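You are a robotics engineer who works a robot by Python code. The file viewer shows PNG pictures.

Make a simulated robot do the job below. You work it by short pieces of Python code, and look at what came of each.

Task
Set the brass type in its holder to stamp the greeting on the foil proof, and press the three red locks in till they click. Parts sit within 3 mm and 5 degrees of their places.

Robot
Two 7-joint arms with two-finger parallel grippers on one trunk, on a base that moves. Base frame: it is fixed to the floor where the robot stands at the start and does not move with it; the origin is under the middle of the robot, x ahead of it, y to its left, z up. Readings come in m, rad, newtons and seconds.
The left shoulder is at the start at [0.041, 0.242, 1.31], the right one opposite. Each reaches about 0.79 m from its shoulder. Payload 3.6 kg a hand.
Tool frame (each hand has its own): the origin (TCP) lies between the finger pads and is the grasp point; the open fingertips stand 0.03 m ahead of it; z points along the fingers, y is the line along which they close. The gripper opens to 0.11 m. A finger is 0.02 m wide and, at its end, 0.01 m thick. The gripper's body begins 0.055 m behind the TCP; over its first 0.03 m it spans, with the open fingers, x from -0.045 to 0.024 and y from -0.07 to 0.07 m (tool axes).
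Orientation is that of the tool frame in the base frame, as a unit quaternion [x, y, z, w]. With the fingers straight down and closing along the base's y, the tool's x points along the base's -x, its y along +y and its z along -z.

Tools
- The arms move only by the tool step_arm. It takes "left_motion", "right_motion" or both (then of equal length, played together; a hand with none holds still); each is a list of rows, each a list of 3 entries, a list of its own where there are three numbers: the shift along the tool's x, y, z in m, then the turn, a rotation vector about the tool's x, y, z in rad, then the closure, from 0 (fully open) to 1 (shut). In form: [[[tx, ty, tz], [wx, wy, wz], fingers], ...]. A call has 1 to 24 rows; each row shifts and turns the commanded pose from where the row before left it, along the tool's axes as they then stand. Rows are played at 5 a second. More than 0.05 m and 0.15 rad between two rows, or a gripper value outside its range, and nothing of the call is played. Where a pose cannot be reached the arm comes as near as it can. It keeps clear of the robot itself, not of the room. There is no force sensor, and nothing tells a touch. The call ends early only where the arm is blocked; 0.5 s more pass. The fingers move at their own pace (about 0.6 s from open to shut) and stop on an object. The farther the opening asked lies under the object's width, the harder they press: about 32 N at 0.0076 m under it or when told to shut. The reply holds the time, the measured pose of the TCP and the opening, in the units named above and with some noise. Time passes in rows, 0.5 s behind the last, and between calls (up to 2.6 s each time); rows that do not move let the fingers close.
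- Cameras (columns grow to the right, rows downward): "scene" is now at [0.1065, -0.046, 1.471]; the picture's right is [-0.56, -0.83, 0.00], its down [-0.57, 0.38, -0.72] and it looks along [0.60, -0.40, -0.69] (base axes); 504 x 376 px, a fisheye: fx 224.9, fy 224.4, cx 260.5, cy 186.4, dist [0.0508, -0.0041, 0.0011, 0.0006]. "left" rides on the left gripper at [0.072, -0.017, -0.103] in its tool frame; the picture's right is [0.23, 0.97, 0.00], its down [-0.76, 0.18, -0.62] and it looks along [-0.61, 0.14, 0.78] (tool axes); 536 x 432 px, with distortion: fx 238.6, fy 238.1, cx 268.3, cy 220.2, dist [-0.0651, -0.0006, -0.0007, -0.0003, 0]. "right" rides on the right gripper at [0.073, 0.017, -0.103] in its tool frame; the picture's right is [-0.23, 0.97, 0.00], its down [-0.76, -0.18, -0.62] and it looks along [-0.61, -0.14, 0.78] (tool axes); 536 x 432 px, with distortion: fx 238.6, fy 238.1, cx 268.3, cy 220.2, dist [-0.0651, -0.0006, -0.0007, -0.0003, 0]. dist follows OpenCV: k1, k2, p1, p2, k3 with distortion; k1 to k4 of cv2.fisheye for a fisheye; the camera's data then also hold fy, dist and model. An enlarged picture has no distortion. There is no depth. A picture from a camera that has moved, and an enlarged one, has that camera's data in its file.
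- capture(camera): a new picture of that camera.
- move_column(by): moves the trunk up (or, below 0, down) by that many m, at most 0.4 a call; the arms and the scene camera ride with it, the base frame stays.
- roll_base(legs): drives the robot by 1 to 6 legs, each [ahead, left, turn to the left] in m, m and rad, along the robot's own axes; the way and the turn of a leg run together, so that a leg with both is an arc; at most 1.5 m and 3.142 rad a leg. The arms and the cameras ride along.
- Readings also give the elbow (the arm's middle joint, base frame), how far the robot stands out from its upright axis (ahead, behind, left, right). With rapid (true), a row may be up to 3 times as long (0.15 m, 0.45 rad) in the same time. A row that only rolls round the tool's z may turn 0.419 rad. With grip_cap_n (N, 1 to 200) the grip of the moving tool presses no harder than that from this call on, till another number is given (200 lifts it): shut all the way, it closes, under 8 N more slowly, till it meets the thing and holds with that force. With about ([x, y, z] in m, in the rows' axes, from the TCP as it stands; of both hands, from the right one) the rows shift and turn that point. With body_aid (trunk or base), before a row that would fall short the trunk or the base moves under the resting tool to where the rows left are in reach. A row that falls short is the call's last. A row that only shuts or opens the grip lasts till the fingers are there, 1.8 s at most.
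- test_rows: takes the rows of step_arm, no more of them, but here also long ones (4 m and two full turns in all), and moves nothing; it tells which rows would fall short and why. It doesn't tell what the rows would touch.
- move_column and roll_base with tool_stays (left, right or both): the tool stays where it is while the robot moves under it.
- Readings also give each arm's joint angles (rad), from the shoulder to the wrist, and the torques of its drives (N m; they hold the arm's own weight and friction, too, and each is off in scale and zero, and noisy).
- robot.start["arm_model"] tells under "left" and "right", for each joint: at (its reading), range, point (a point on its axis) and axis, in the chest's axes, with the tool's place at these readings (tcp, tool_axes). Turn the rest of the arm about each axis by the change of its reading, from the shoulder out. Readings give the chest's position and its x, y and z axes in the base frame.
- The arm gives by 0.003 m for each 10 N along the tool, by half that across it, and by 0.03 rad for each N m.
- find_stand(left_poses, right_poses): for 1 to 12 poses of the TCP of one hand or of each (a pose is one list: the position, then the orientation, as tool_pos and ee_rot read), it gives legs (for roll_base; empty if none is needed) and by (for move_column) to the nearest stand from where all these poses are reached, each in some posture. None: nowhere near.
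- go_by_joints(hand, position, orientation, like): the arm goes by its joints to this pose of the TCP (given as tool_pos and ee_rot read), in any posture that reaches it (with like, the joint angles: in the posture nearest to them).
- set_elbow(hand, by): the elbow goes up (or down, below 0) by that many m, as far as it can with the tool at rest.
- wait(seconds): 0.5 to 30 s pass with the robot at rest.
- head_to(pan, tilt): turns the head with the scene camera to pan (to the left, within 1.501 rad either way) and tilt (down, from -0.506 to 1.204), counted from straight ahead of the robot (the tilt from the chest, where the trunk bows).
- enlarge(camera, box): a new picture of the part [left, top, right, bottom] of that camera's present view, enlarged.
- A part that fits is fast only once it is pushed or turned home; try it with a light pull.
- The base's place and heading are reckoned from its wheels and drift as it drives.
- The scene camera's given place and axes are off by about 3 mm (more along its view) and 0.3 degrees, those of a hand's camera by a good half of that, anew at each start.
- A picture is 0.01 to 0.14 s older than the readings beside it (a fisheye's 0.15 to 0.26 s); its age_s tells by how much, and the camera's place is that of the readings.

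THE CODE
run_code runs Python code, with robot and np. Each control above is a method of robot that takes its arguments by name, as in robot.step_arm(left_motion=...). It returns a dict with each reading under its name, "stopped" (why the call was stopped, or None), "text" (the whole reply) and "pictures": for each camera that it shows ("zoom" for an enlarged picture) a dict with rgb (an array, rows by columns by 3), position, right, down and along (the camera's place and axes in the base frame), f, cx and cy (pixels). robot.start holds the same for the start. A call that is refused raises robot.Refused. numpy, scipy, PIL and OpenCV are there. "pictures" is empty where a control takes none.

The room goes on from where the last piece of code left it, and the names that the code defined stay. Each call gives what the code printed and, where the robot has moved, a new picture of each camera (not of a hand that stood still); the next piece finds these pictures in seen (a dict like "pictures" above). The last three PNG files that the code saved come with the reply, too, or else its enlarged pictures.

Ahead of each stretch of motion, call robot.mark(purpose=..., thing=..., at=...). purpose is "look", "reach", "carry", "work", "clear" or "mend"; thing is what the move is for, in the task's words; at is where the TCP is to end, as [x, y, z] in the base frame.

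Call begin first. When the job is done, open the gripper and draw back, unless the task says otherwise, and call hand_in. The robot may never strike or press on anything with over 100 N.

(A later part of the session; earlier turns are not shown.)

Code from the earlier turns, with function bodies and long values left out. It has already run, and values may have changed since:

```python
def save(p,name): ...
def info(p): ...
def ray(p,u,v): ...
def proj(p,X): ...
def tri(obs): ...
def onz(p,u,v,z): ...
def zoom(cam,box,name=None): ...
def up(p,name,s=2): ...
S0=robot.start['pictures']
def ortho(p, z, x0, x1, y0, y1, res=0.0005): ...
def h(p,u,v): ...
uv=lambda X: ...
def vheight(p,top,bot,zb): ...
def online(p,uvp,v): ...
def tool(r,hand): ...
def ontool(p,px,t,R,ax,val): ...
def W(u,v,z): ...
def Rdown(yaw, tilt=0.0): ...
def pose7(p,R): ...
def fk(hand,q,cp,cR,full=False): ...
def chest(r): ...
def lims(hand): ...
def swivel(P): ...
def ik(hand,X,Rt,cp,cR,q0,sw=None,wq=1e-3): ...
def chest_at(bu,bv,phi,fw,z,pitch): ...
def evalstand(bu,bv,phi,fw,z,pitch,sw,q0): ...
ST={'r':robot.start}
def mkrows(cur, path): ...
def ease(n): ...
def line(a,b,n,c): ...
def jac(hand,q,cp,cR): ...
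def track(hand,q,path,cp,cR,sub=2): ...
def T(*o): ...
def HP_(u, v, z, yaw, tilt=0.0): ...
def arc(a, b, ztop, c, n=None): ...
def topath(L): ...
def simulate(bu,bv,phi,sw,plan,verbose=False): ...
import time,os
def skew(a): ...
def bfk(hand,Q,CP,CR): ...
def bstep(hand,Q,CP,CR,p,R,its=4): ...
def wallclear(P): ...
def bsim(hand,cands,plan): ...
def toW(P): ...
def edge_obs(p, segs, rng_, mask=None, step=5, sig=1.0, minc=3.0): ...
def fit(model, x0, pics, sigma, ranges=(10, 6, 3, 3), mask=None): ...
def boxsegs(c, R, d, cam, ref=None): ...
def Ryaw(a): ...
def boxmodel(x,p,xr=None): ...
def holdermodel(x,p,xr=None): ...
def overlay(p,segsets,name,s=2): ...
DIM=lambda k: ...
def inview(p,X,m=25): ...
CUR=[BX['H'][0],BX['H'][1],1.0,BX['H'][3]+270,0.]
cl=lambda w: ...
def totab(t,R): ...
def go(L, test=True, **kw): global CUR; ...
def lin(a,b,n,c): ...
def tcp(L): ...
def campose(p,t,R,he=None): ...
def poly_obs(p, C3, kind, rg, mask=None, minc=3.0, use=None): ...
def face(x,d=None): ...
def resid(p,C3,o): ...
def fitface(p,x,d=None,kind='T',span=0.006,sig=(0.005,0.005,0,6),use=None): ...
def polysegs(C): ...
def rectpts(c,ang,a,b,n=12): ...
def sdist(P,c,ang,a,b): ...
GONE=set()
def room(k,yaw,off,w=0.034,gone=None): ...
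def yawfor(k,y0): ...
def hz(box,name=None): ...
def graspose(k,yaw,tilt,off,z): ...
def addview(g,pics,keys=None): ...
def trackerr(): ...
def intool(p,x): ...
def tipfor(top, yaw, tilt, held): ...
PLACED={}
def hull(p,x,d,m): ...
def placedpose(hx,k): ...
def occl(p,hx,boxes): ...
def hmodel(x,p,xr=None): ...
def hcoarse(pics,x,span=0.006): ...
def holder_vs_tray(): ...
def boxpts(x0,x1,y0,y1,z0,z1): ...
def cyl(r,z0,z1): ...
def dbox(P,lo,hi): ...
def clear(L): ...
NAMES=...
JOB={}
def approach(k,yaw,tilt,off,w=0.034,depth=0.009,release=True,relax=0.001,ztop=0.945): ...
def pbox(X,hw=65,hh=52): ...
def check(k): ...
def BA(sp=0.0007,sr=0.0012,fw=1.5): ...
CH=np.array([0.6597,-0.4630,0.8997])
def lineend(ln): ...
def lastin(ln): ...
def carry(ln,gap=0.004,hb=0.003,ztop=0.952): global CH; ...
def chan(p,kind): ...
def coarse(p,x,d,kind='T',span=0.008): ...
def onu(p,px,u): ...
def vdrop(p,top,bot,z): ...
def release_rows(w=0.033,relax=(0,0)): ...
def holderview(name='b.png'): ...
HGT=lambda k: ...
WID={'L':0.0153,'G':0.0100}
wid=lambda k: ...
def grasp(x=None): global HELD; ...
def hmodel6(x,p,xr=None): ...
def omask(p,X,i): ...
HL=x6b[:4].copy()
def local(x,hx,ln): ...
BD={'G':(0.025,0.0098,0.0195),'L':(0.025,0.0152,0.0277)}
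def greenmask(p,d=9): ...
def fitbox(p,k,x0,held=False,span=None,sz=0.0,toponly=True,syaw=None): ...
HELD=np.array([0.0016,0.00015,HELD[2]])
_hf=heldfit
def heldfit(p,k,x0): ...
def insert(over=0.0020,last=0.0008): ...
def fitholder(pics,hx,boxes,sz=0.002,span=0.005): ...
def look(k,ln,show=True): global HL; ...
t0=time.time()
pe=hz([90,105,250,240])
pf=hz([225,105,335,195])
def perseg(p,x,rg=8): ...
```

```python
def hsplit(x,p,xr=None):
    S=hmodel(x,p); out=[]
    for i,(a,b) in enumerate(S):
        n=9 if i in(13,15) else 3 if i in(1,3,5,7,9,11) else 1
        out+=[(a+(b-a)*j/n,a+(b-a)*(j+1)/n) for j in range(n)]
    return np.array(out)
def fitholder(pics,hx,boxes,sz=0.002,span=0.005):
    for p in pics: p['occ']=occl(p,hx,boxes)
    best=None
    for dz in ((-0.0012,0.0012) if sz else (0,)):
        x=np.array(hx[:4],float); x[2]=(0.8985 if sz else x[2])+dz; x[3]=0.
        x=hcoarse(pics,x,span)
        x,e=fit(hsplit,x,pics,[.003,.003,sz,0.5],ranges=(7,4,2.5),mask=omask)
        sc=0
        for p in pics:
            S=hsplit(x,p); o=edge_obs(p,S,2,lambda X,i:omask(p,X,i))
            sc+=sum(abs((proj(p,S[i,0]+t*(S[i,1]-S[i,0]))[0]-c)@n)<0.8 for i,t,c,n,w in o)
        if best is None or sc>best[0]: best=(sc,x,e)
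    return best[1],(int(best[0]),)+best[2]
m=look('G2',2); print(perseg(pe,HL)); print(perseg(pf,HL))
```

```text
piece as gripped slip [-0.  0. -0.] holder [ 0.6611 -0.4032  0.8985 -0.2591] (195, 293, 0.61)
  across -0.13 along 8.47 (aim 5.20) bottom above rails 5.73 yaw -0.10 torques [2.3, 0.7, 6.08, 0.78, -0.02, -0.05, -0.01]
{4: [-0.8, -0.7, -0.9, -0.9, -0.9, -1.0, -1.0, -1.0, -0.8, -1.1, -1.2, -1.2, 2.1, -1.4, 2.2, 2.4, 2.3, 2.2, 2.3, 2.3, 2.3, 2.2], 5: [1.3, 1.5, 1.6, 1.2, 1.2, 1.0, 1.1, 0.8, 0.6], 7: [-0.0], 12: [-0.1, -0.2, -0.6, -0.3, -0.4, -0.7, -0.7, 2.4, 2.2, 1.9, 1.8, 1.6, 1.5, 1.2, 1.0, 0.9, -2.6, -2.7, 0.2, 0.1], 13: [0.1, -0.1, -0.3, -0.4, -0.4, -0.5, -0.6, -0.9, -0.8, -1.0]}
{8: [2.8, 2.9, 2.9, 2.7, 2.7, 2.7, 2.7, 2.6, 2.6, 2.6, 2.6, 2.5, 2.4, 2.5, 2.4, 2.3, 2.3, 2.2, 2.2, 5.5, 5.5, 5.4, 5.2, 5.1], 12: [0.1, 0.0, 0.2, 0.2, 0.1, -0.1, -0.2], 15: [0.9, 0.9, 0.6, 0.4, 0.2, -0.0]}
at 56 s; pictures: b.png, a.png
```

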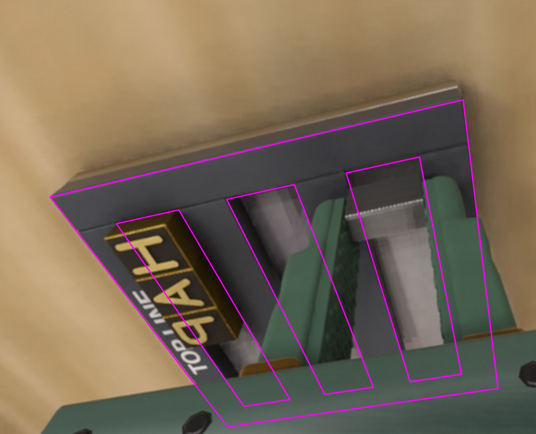

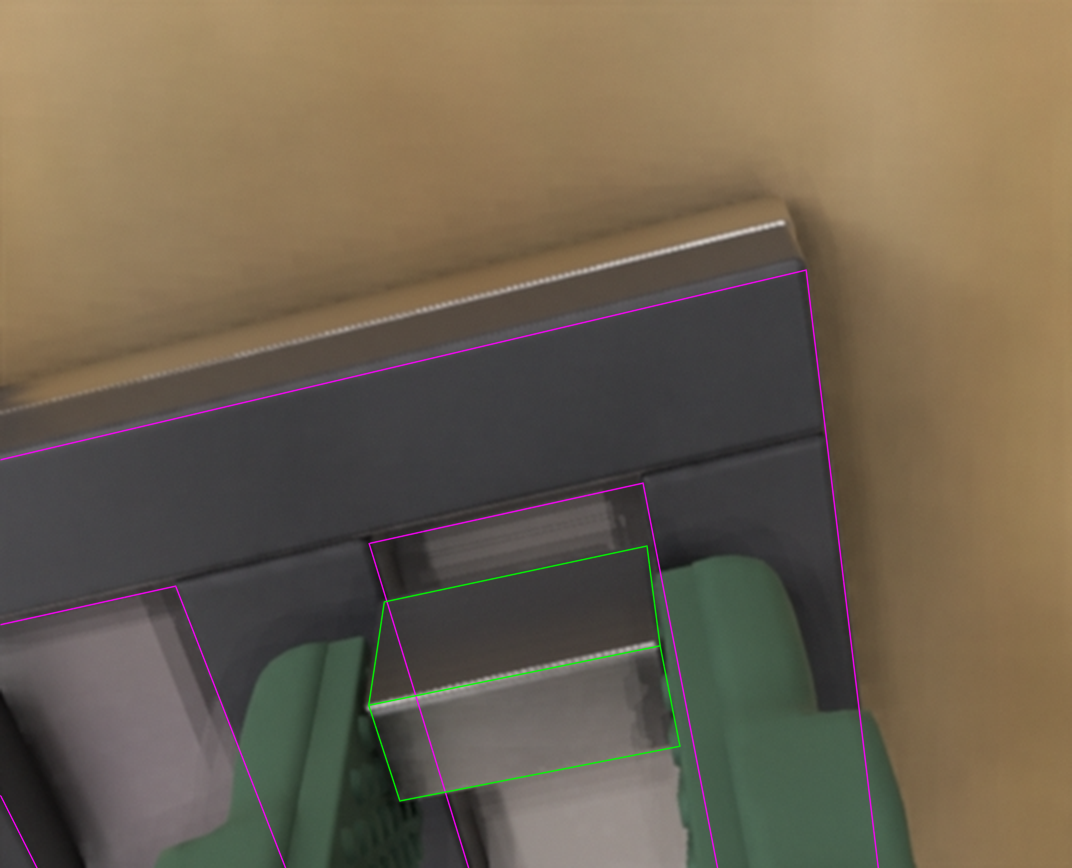

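```python
JOB['m']['du']=-0.0003; JOB['m']['s']=0.0088; CH[2]+=0.0006; CH[0]-=0.0003
m=insert()
```

```text
t=56.8 at [  0.6152  -0.4573   0.9011 270.1016   0.    ] err mm [-0.4  2.1  2. ] deg [-0.46 -0.    0.  ] w 0.0244 q [1.613, 1.941, -1.815, 2.11, 1.871, -1.517, -0.59]
piece as gripped slip [-0.  0.  0.] holder [ 0.6614 -0.4038  0.899  -0.5634] (148, 224, 0.5)
  across -0.25 along 4.84 (aim 5.20) bottom above rails -8.75 yaw 0.20 torques [0.02, 1.4, 4.05, -0.32, -0.17, -0.33, -0.07]
at 57 s; pictures: scene, right, b.png, a.png
```

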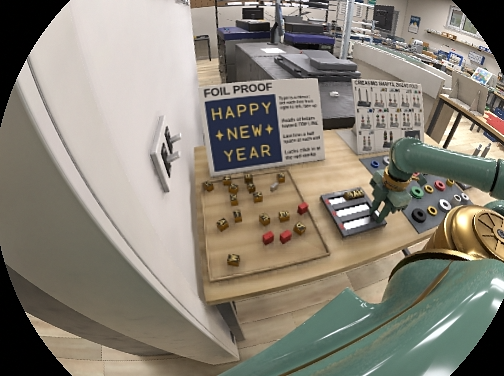

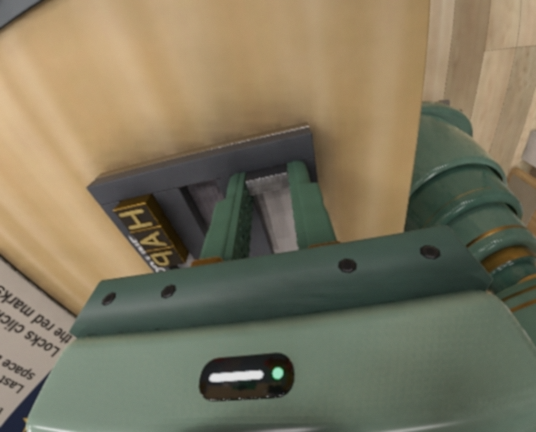

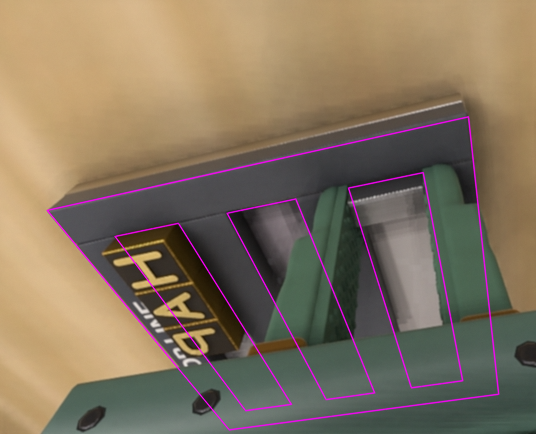

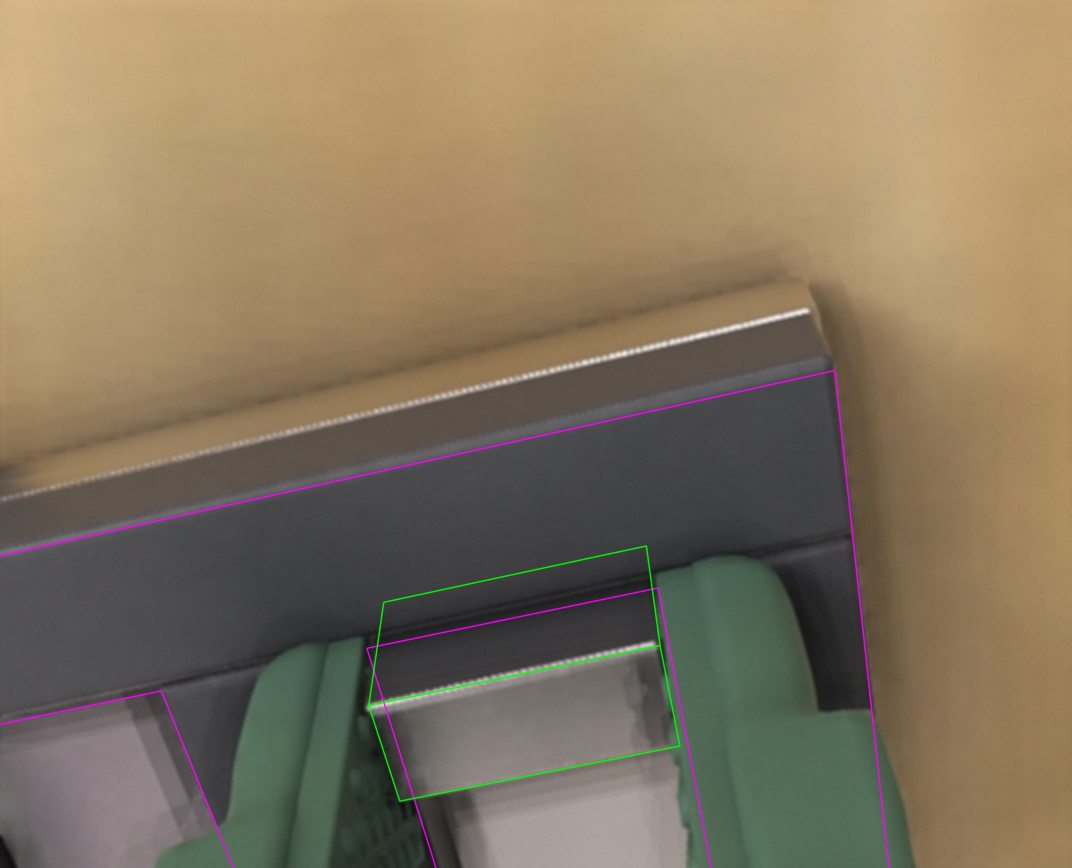

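```python
PLACED['G2']=(2,0.0052)
def fitholder(pics,hx,boxes,sz=0.002,span=0.005):
    for p in pics: p['occ']=occl(p,hx,boxes)
    best=None
    for dz in ((-0.0012,0.0012) if sz else (0,)):
        x=np.array(hx[:4],float); x[2]=(0.8985 if sz else x[2])+dz; x[3]=0.03
        x=hcoarse(pics,x,span)
        x,e=fit(hsplit,x,pics,[.003,.003,sz,0.015],ranges=(7,4,2.5),mask=omask)
        sc=0
        for p in pics:
            S=hsplit(x,p); o=edge_obs(p,S,2,lambda X,i:omask(p,X,i))
            sc+=sum(abs((proj(p,S[i,0]+t*(S[i,1]-S[i,0]))[0]-c)@n)<0.8 for i,t,c,n,w in o)
        if best is None or sc>best[0]: best=(sc,x,e)
    return best[1],(int(best[0]),)+best[2]
x=approach('P2',301,0,0.003,relax=(0.0005,0.001))
ph=holderview()
```

```text
room (np.float64(15.0), 'E2') clear [219 189 238]
t=57.5 at [  0.6152  -0.4568   0.9021 270.1016   0.    ] err mm [0.1 1.7 1. ] deg [-0.3 -0.   0. ] w 0.0345 q [1.611, 1.939, -1.812, 2.112, 1.873, -1.52, -0.586]
t=60.0 at [  0.6413  -0.2264   0.9177 301.162    0.    ] err mm [ 0.4  1.9 -0.2] deg [-0.22  0.25 -0.04] w 0.0345 q [1.536, 1.286, -1.658, 2.26, 1.897, -1.693, -0.26]
P2 seen [ 0.6424 -0.2289  0.9037 30.823 ] (40, 0.11, 54) shift [-0.5369  0.0492  0.     -0.339 ]
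at 60 s; pictures: scene, right, a.png, b.png
```

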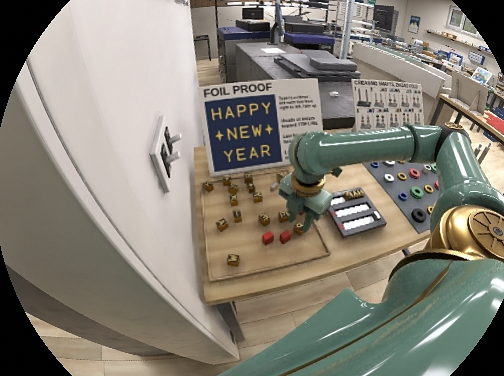

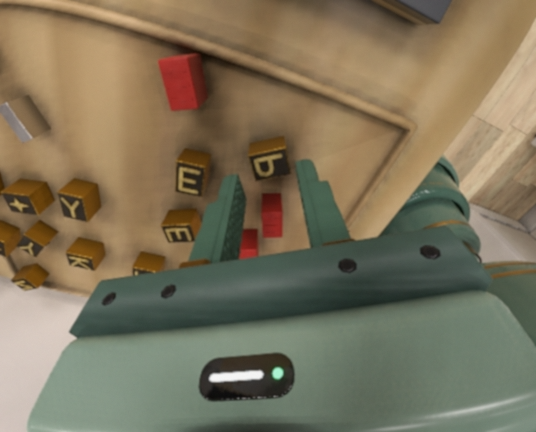

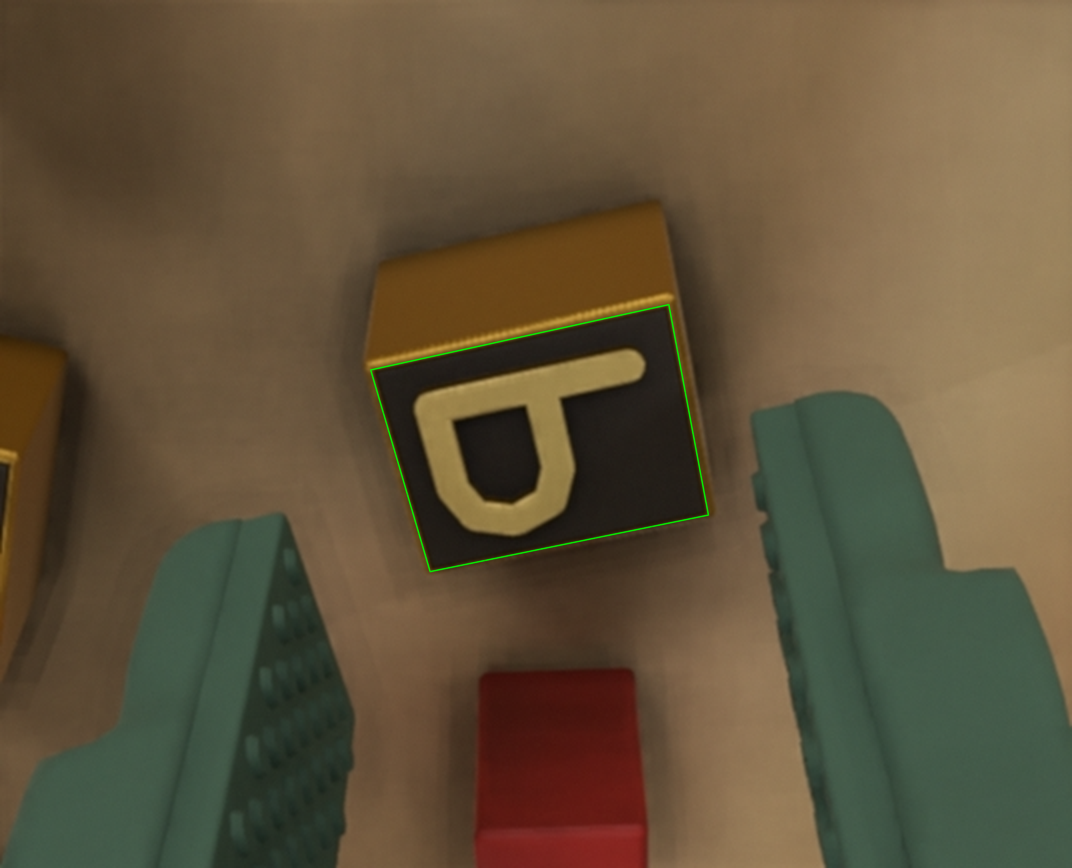

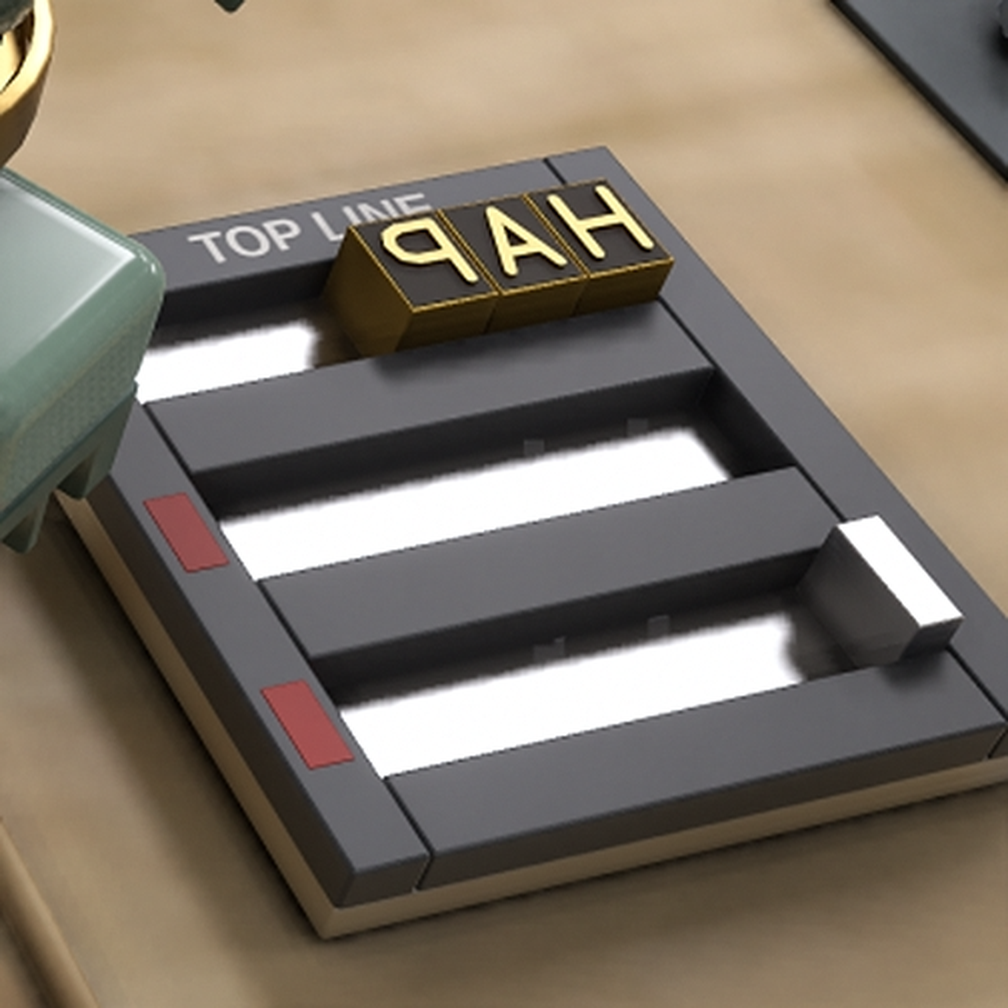

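```python
if grasp(): m=carry(0,gap=0.0045,hb=0.004)
```

```text
t=61.8 at [  0.6406  -0.2273   0.8947 300.823    0.    ] err mm [ 0.5  2.1 -0.4] deg [-0.45 -0.12  0.23] w 0.0249 q [1.473, 1.278, -1.674, 2.246, 1.801, -1.63, -0.271]
held [ 2.4989  0.0573 21.7837] (37, 0.02, None) z by size 0.9025
t=64.1 at [  0.707   -0.3866   0.9178 270.       0.    ] err mm [-0.4  1.5 -1. ] deg [-0.29  0.23 -0.11] w 0.0249 q [1.492, 1.58, -1.602, 1.923, 1.97, -1.607, -0.391]
piece (37, 0.03, None) slip [-0.1  0.   0.2] holder [ 0.6608 -0.4044  0.8986  0.0821] (457, 518, 0.22)
  before it: P1 across 0.17 along 49.49 (noted 50.00) yaw 0.1 (40, 0.28, 50)
  across -0.32 along 75.25 (aim 69.90) bottom above rails 3.96 yaw -0.73 torques [8.01, 3.05, 6.66, 0.38, -0.01, -0.06, -0.01]
  CH error [ 0.3 -0.8  0. ]
at 64 s; pictures: scene, right, c.png, b.png, a.png
```

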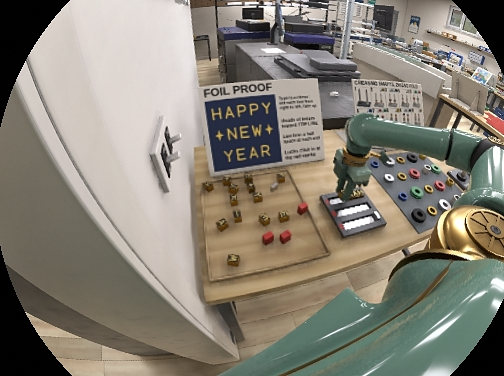

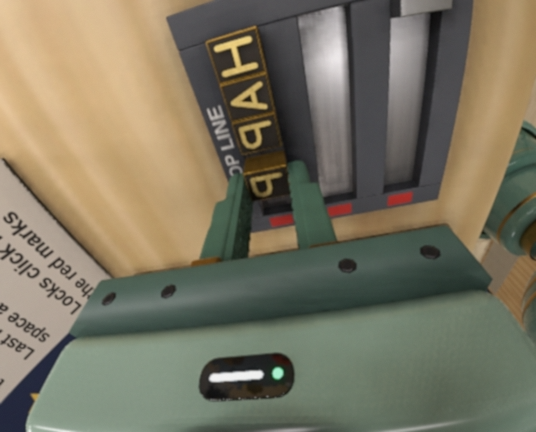

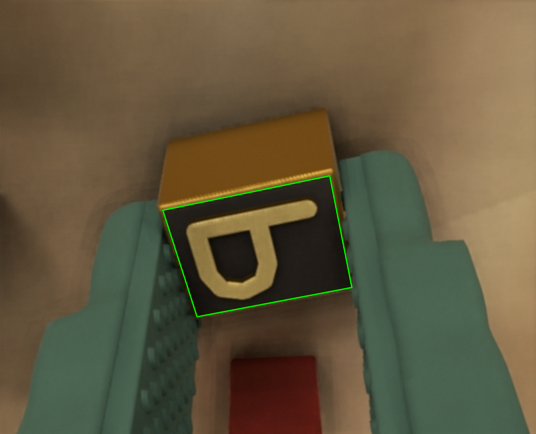

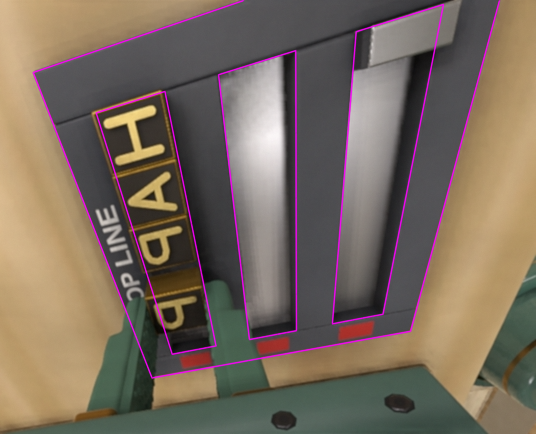

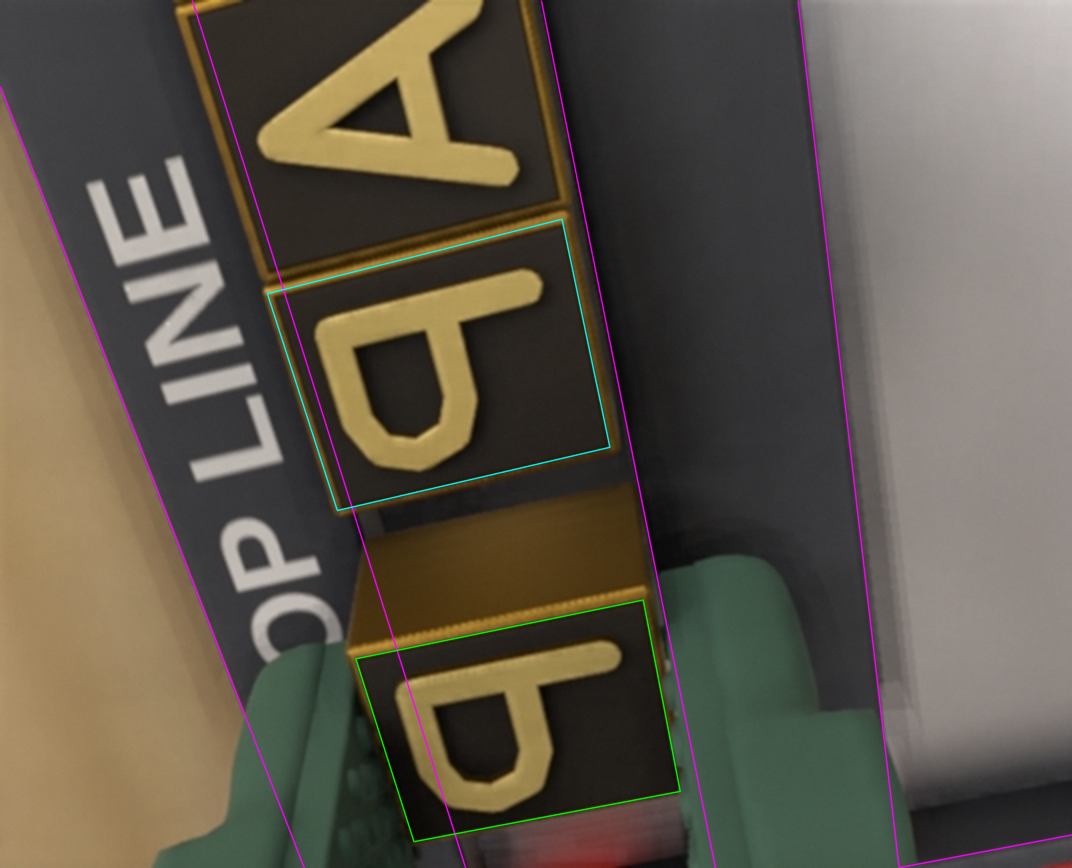

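```python
wid=lambda k:WID.get(k[0],0.0198)
PLACED.update(H=(0,0.0100),A1=(0,0.0298),P1=(0,0.0496))
m=insert()
```

```text
t=65.4 at [  0.7073  -0.3932   0.903  270.7346   0.    ] err mm [-0.9  3.1  0.3] deg [-0.2   0.41  0.04] w 0.0249 q [1.464, 1.578, -1.621, 1.899, 1.939, -1.545, -0.452]
piece (36, 0.05, None) slip [-0.1  0.  -0. ] holder [ 0.6604 -0.4047  0.899   0.0352] (435, 520, 0.29)
  before it: P1 across -0.36 along 49.78 (noted 49.60) yaw 0.2 (40, 0.22, 53)
  across -0.03 along 70.49 (aim 69.40) bottom above rails -9.77 yaw 0.18 torques [6.34, 5.84, 5.68, -1.15, -0.77, -0.87, -0.02]
at 65 s; pictures: scene, right, b.png, a.png
```

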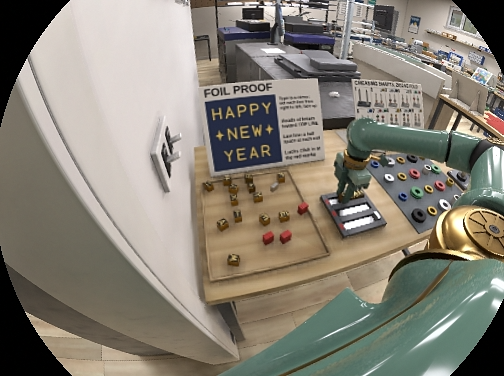

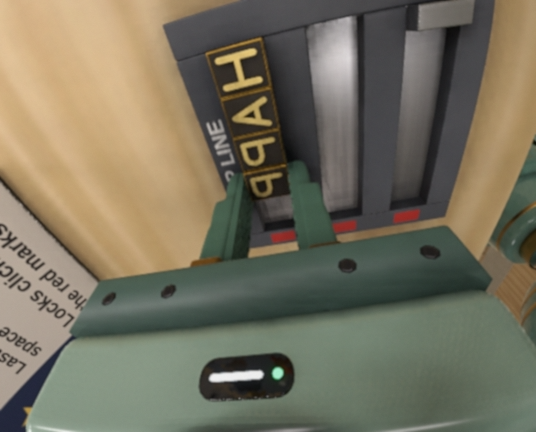

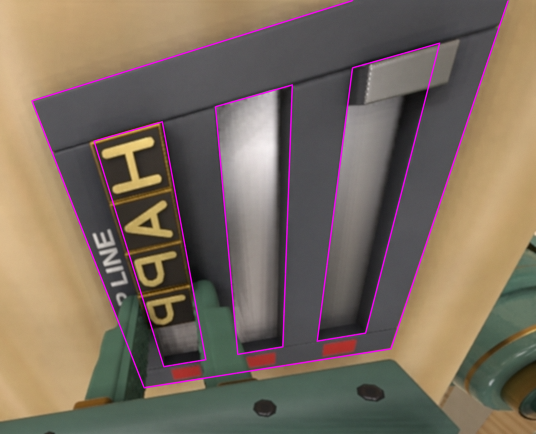

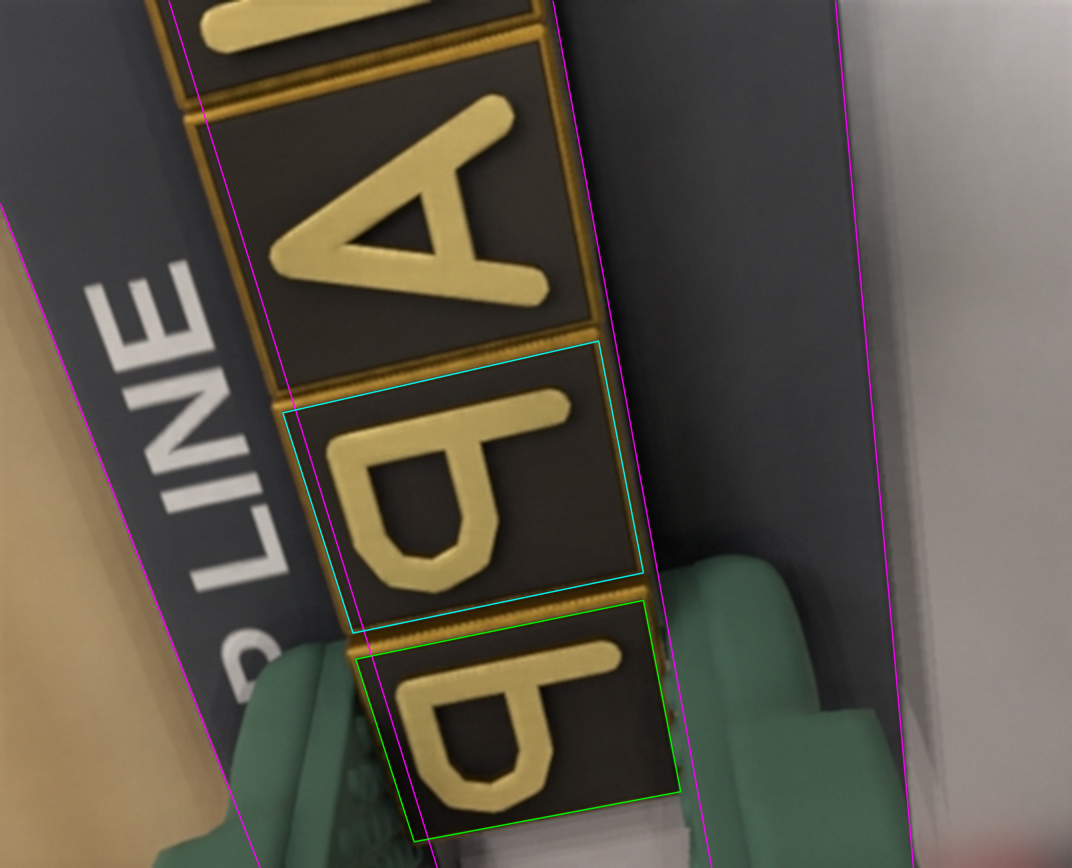

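```python
wid=lambda k:WID.get(k[0],0.0200)
PLACED.update(H=(0,0.0101),A1=(0,0.0301),P1=(0,0.0501),P2=(0,0.0701))
x=approach('Y2',181,0,0.003,relax=(0.001,0.0005))
ph=holderview()
```

```text
room (np.float64(19.0), 'S2') clear [129 117 130]
t=66.2 at [  0.7073  -0.3922   0.9035 270.7346   0.    ] err mm [0.4 0.3 0.4] deg [-0.2  -0.03 -0.32] w 0.0337 q [1.464, 1.574, -1.62, 1.895, 1.939, -1.557, -0.443]
t=69.7 at [  0.7823  -0.1484   0.9177 180.7818   0.    ] err mm [-0.4  0.7  0.7] deg [-0.2   0.01  0.11] w 0.0337 q [1.676, 0.853, -1.765, 1.606, 2.037, -1.63, 1.58]
Y2 seen [ 0.7796 -0.1492  0.9037 90.6423] (40, 0.1, 61) shift [ 0.2726 -0.7116  0.     -0.1395]
at 70 s; pictures: scene, right, a.png, b.png
```

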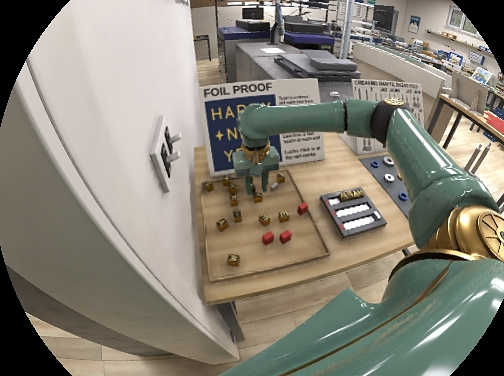

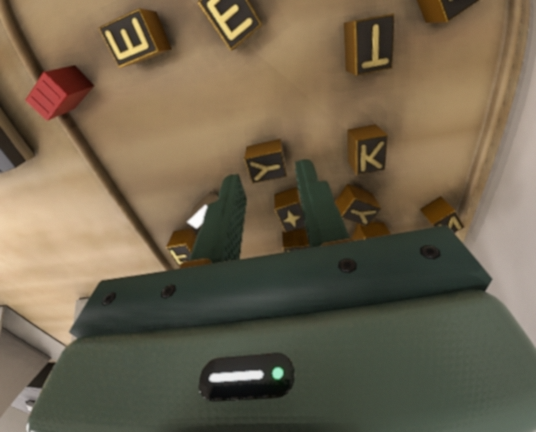

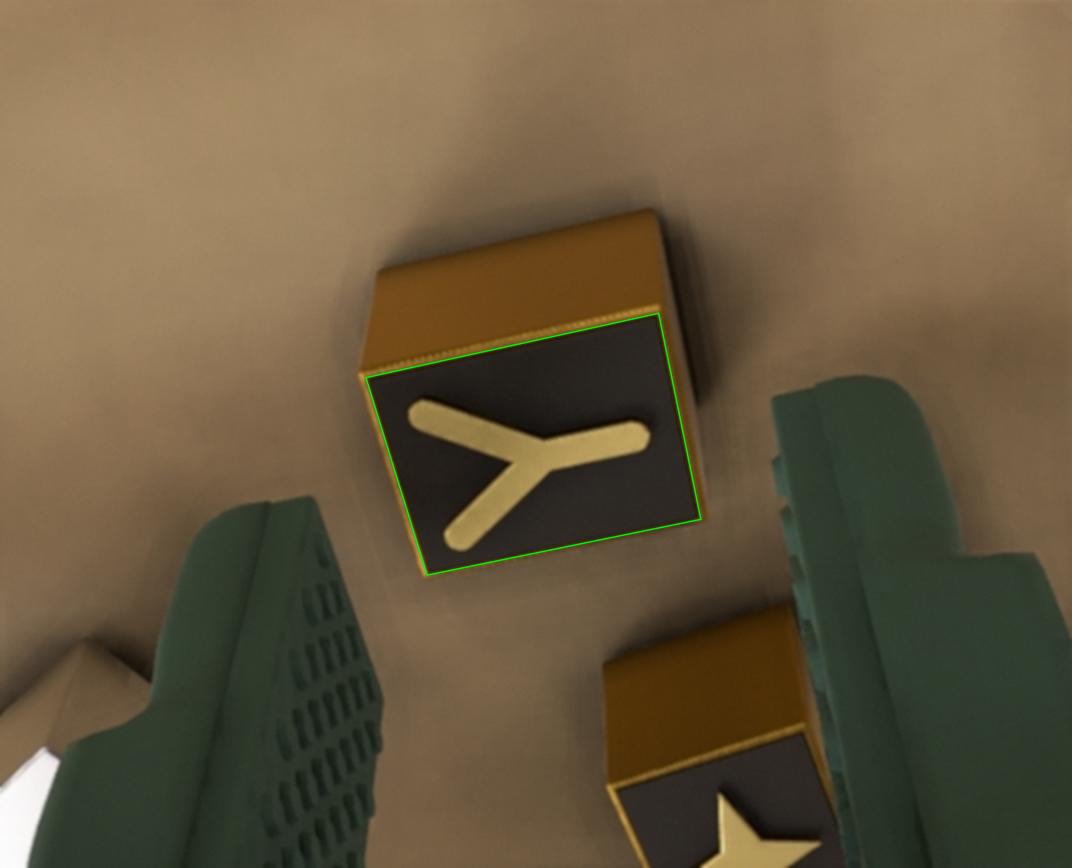

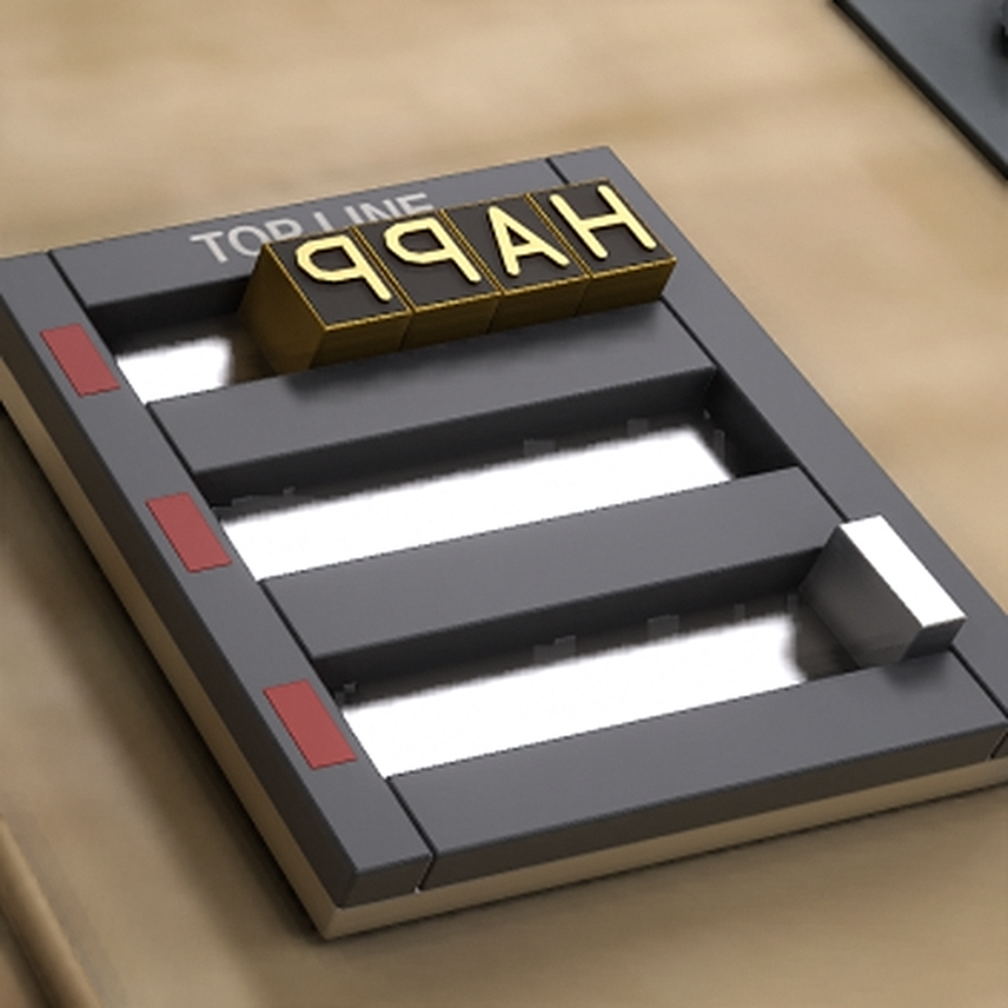

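```python
def sane(m):
    aim=lineend(JOB['ln'])+wid(JOB['k'])/2
    return abs(m['du'])<0.002 and 0.0005<m['s']-aim<0.009 and 0.0005<m['hb']<0.008 and abs(m['dy'])<2 and (m['sp'] is None or abs(m['sp']-PLACED[lastin(JOB['ln'])][1])<0.0015)
def doit(ln,**kw):
    if not grasp(): print('grip not as expected'); return
    m=carry(ln,gap=0.0045,hb=0.004)
    if not sane(m): print('not inserting'); return
    return insert(**kw)
m=doit(0)
```

```text
t=71.4 at [  0.7828  -0.1495   0.8943 180.6423   0.    ] err mm [-0.4  0.9 -0.2] deg [-0.4   0.01  0.11] w 0.0246 q [1.623, 0.843, -1.765, 1.58, 1.984, -1.578, 1.557]
held [ 2.2938  0.0699 20.8424] (36, 0.02, None) z by size 0.9033
t=75.2 at [  0.7072  -0.3671   0.9169 270.       0.    ] err mm [-1.3  0.2 -1.1] deg [-0.2   0.11  0.23] w 0.0246 q [1.504, 1.543, -1.614, 1.948, 1.957, -1.613, -0.325]
piece (32, 0.01, None) slip [-0.7 -0.   1.2] holder [ 0.6601 -0.4054  0.8989  0.2314] (431, 484, 0.25)
  before it: P2 across -0.53 along 69.52 (noted 70.10) yaw -0.1 (40, 0.26, 51)
  across -0.11 along 95.06 (aim 90.10) bottom above rails 2.59 yaw -0.14 torques [8.45, 2.85, 6.61, 0.45, 0.01, -0.08, 0.01]
  CH error [ 0.1 -0.5  1.4]
t=76.5 at [  0.7073  -0.3729   0.9035 270.143    0.    ] err mm [-1.   1.6  0.6] deg [-0.5   0.34  0.12] w 0.0246 q [1.478, 1.543, -1.628, 1.927, 1.929, -1.559, -0.365]
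piece (35, 0.01, None) slip [-0.7 -0.1  1.3] holder [ 0.6599 -0.4049  0.8992  0.1301] (455, 500, 0.27)
  before it: P2 across -0.54 along 69.41 (noted 70.10) yaw -0.3 (40, 0.21, 50)
  across 0.38 along 90.28 (aim 90.10) bottom above rails -9.59 yaw -0.22 torques [7.58, 3.91, 6.34, -0.97, -0.65, -0.62, 0.02]
at 77 s; pictures: scene, right, c.png, b.png, a.png
```

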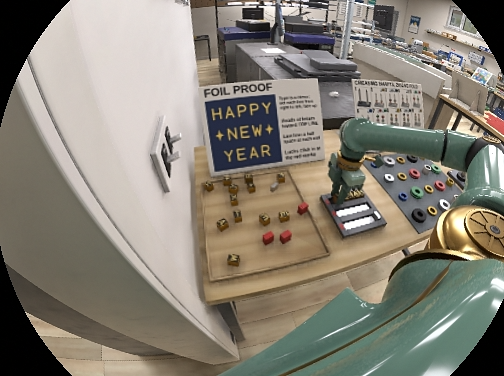

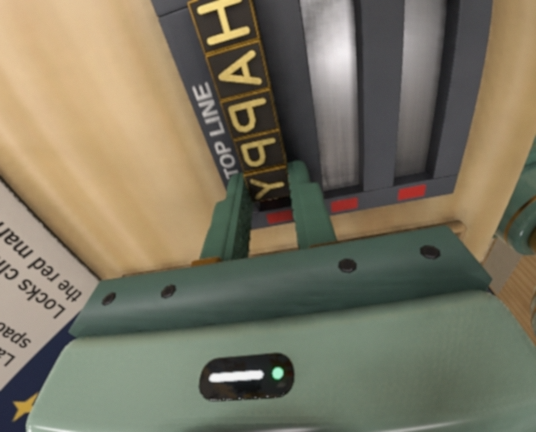

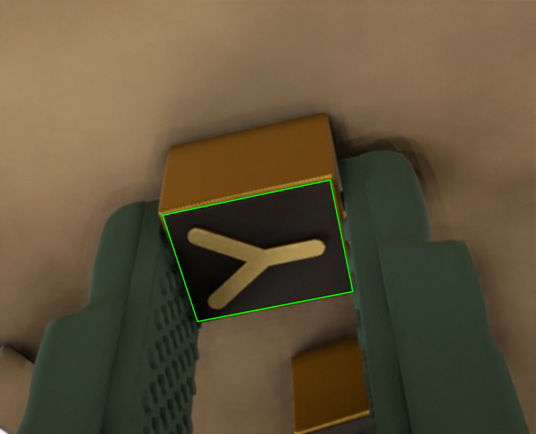

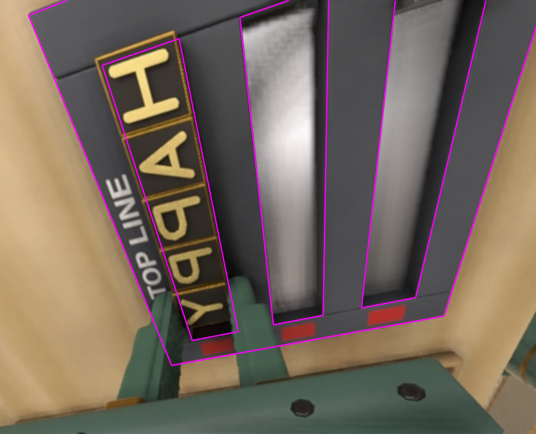

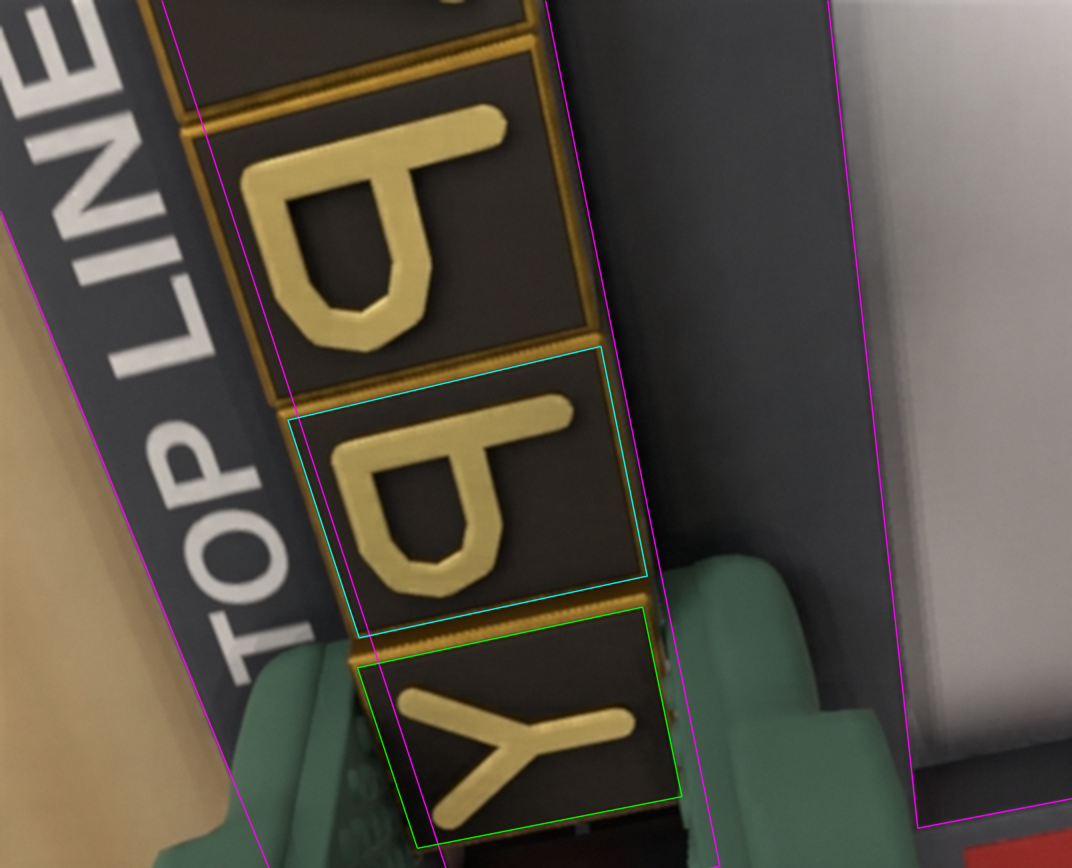

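```python
PLACED['Y2']=(0,0.0901)
x=approach('S2',279,0,0.002,w=0.033,relax=(0.0008,0.0005))
ph=holderview()
```

```text
room (np.float64(4.5), 'R') clear [133 123  72]
t=77.2 at [  0.7073  -0.3721   0.904  270.143    0.    ] err mm [ 0.6 -0.8 -0.2] deg [-0.5  -0.18 -0.14] w 0.0328 q [1.478, 1.539, -1.627, 1.925, 1.929, -1.573, -0.356]
t=79.9 at [  0.8246  -0.1361   0.9177 279.0079   0.    ] err mm [-1.7  0.4 -0.8] deg [-0.11  0.08 -0.08] w 0.0328 q [1.581, 0.75, -1.611, 1.372, 2.04, -1.728, -0.223]
S2 seen [ 0.8233 -0.1381  0.9037  8.8995] (40, 0.06, 53) shift [-1.6813 -0.0687  0.     -0.1084]
at 80 s; pictures: scene, right, a.png, b.png
```

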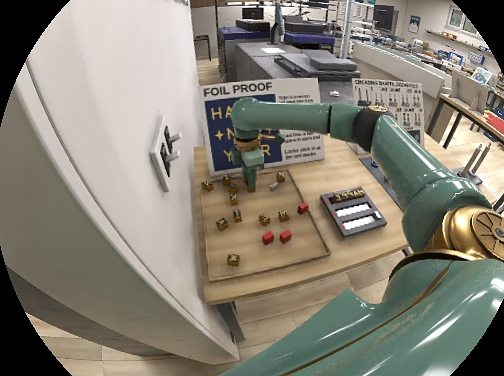

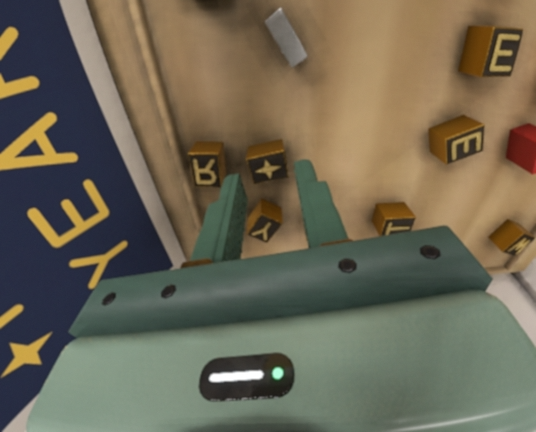

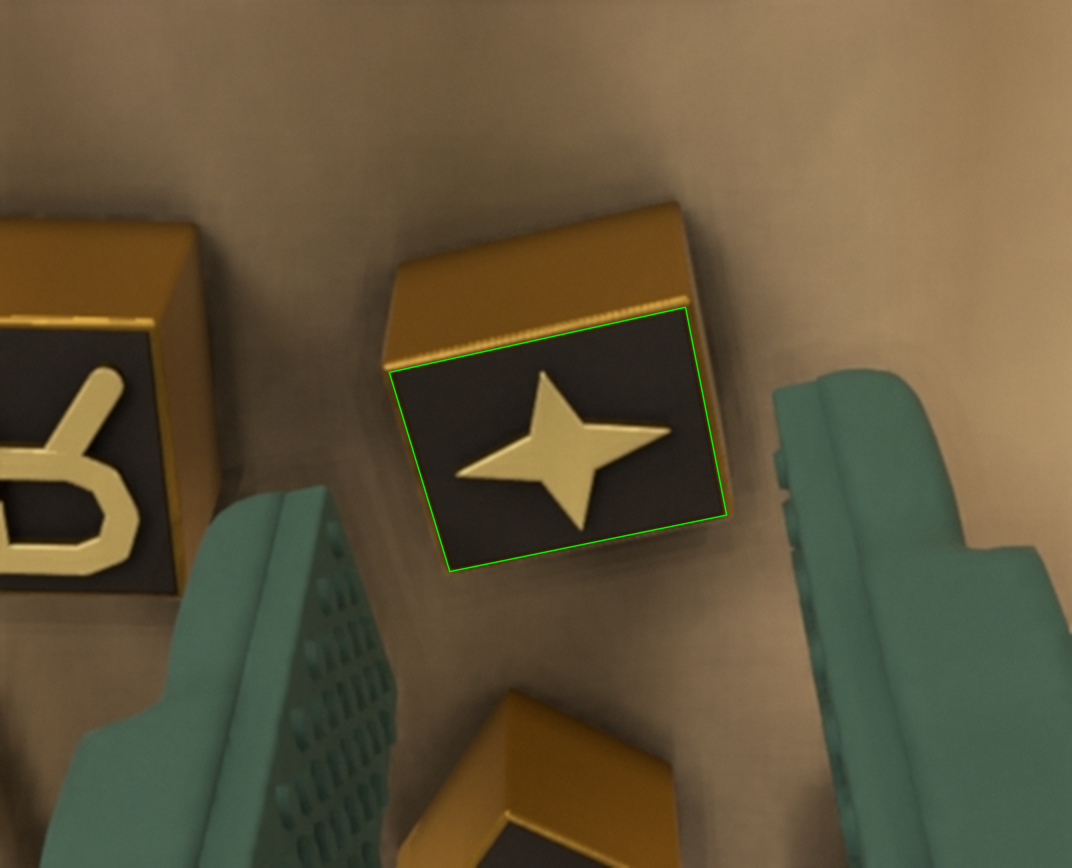

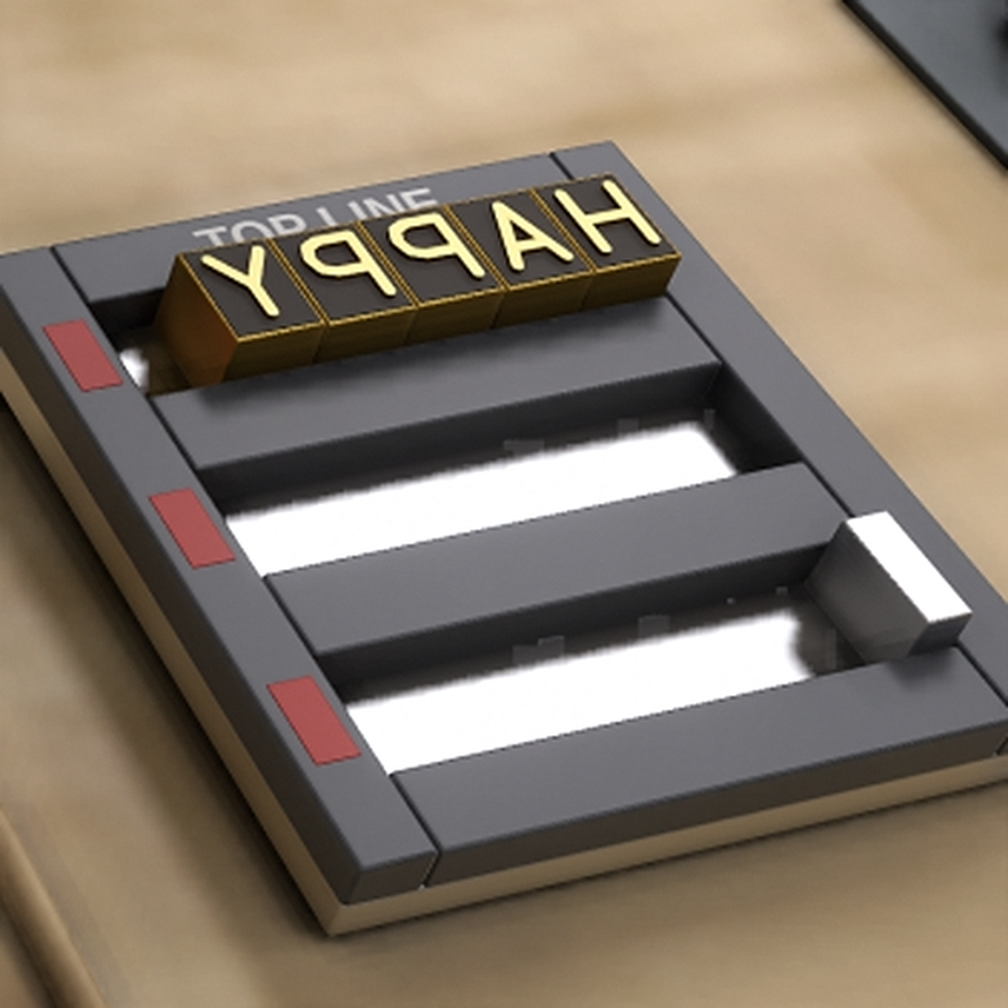

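```python
def lowpass(L,a,drop):
    # lowest height of the load's foot while it is still over 3 mm sideways from the start or end
    Q=np.array([a[:3]]+[l[:3] for l in L]); D=np.concatenate([Q[i]+np.linspace(0,1,12)[:,None]*(Q[i+1]-Q[i]) for i in range(len(Q)-1)])
    far=(np.linalg.norm(D[:,:2]-Q[-1,:2],axis=1)>0.003)&(np.linalg.norm(D[:,:2]-Q[0,:2],axis=1)>0.003); half=np.arange(len(D))>len(D)/2
    return D[far&~half,2].min()-drop,D[far&half,2].min()-drop
g=graspose('S2',279,0,0.002,0.895); b=[0.661,-0.448,0.917,270,0]; print(lowpass(arc(g,b,0.952,0),g,0.0135))
m=doit(1)
```

```text
(np.float64(0.9081001184357668), np.float64(0.9224590556718285))
t=81.4 at [  0.8238  -0.1363   0.895  278.8995   0.    ] err mm [-0.  -0.5 -1.4] deg [ 0.    0.08 -0.08] w 0.0248 q [1.534, 0.74, -1.607, 1.347, 1.997, -1.681, -0.255]
held [ 2.0404  0.1559 21.4781] (33, 0.02, None) z by size 0.9021
t=85.2 at [  0.6613  -0.4475   0.9184 270.       0.    ] err mm [-2.2  0.1  0.3] deg [-0.04  0.02  0.16] w 0.0248 q [1.564, 1.813, -1.688, 2.002, 1.96, -1.581, -0.559]
piece (34, 0.05, None) slip [-0.5 -0.1  0.6] holder [ 0.6598 -0.4043  0.8999  0.1556] (244, 287, 0.25)
  across -0.92 along 13.73 (aim 10.20) bottom above rails 4.41 yaw -0.29 torques [3.73, 1.76, 6.54, 0.38, -0.06, -0.03, 0.0]
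  CH error [ 0.9  1.  -0.4]
t=86.7 at [  0.6623  -0.4519   0.9032 270.2941   0.    ] err mm [0.  0.9 1.1] deg [-0.49  0.09  0.07] w 0.0248 q [1.546, 1.799, -1.721, 1.972, 1.93, -1.524, -0.597]
piece (34, 0.04, None) slip [-0.4 -0.   0.6] holder [ 0.6618 -0.4082  0.8994  0.0239] (186, 234, 0.32)
  across 0.30 along 14.06 (aim 10.20) bottom above rails -9.52 yaw -0.26 torques [4.65, 1.79, 7.07, -0.61, -0.45, 0.21, 0.02]
at 87 s; pictures: scene, right, c.png, b.png, a.png
```

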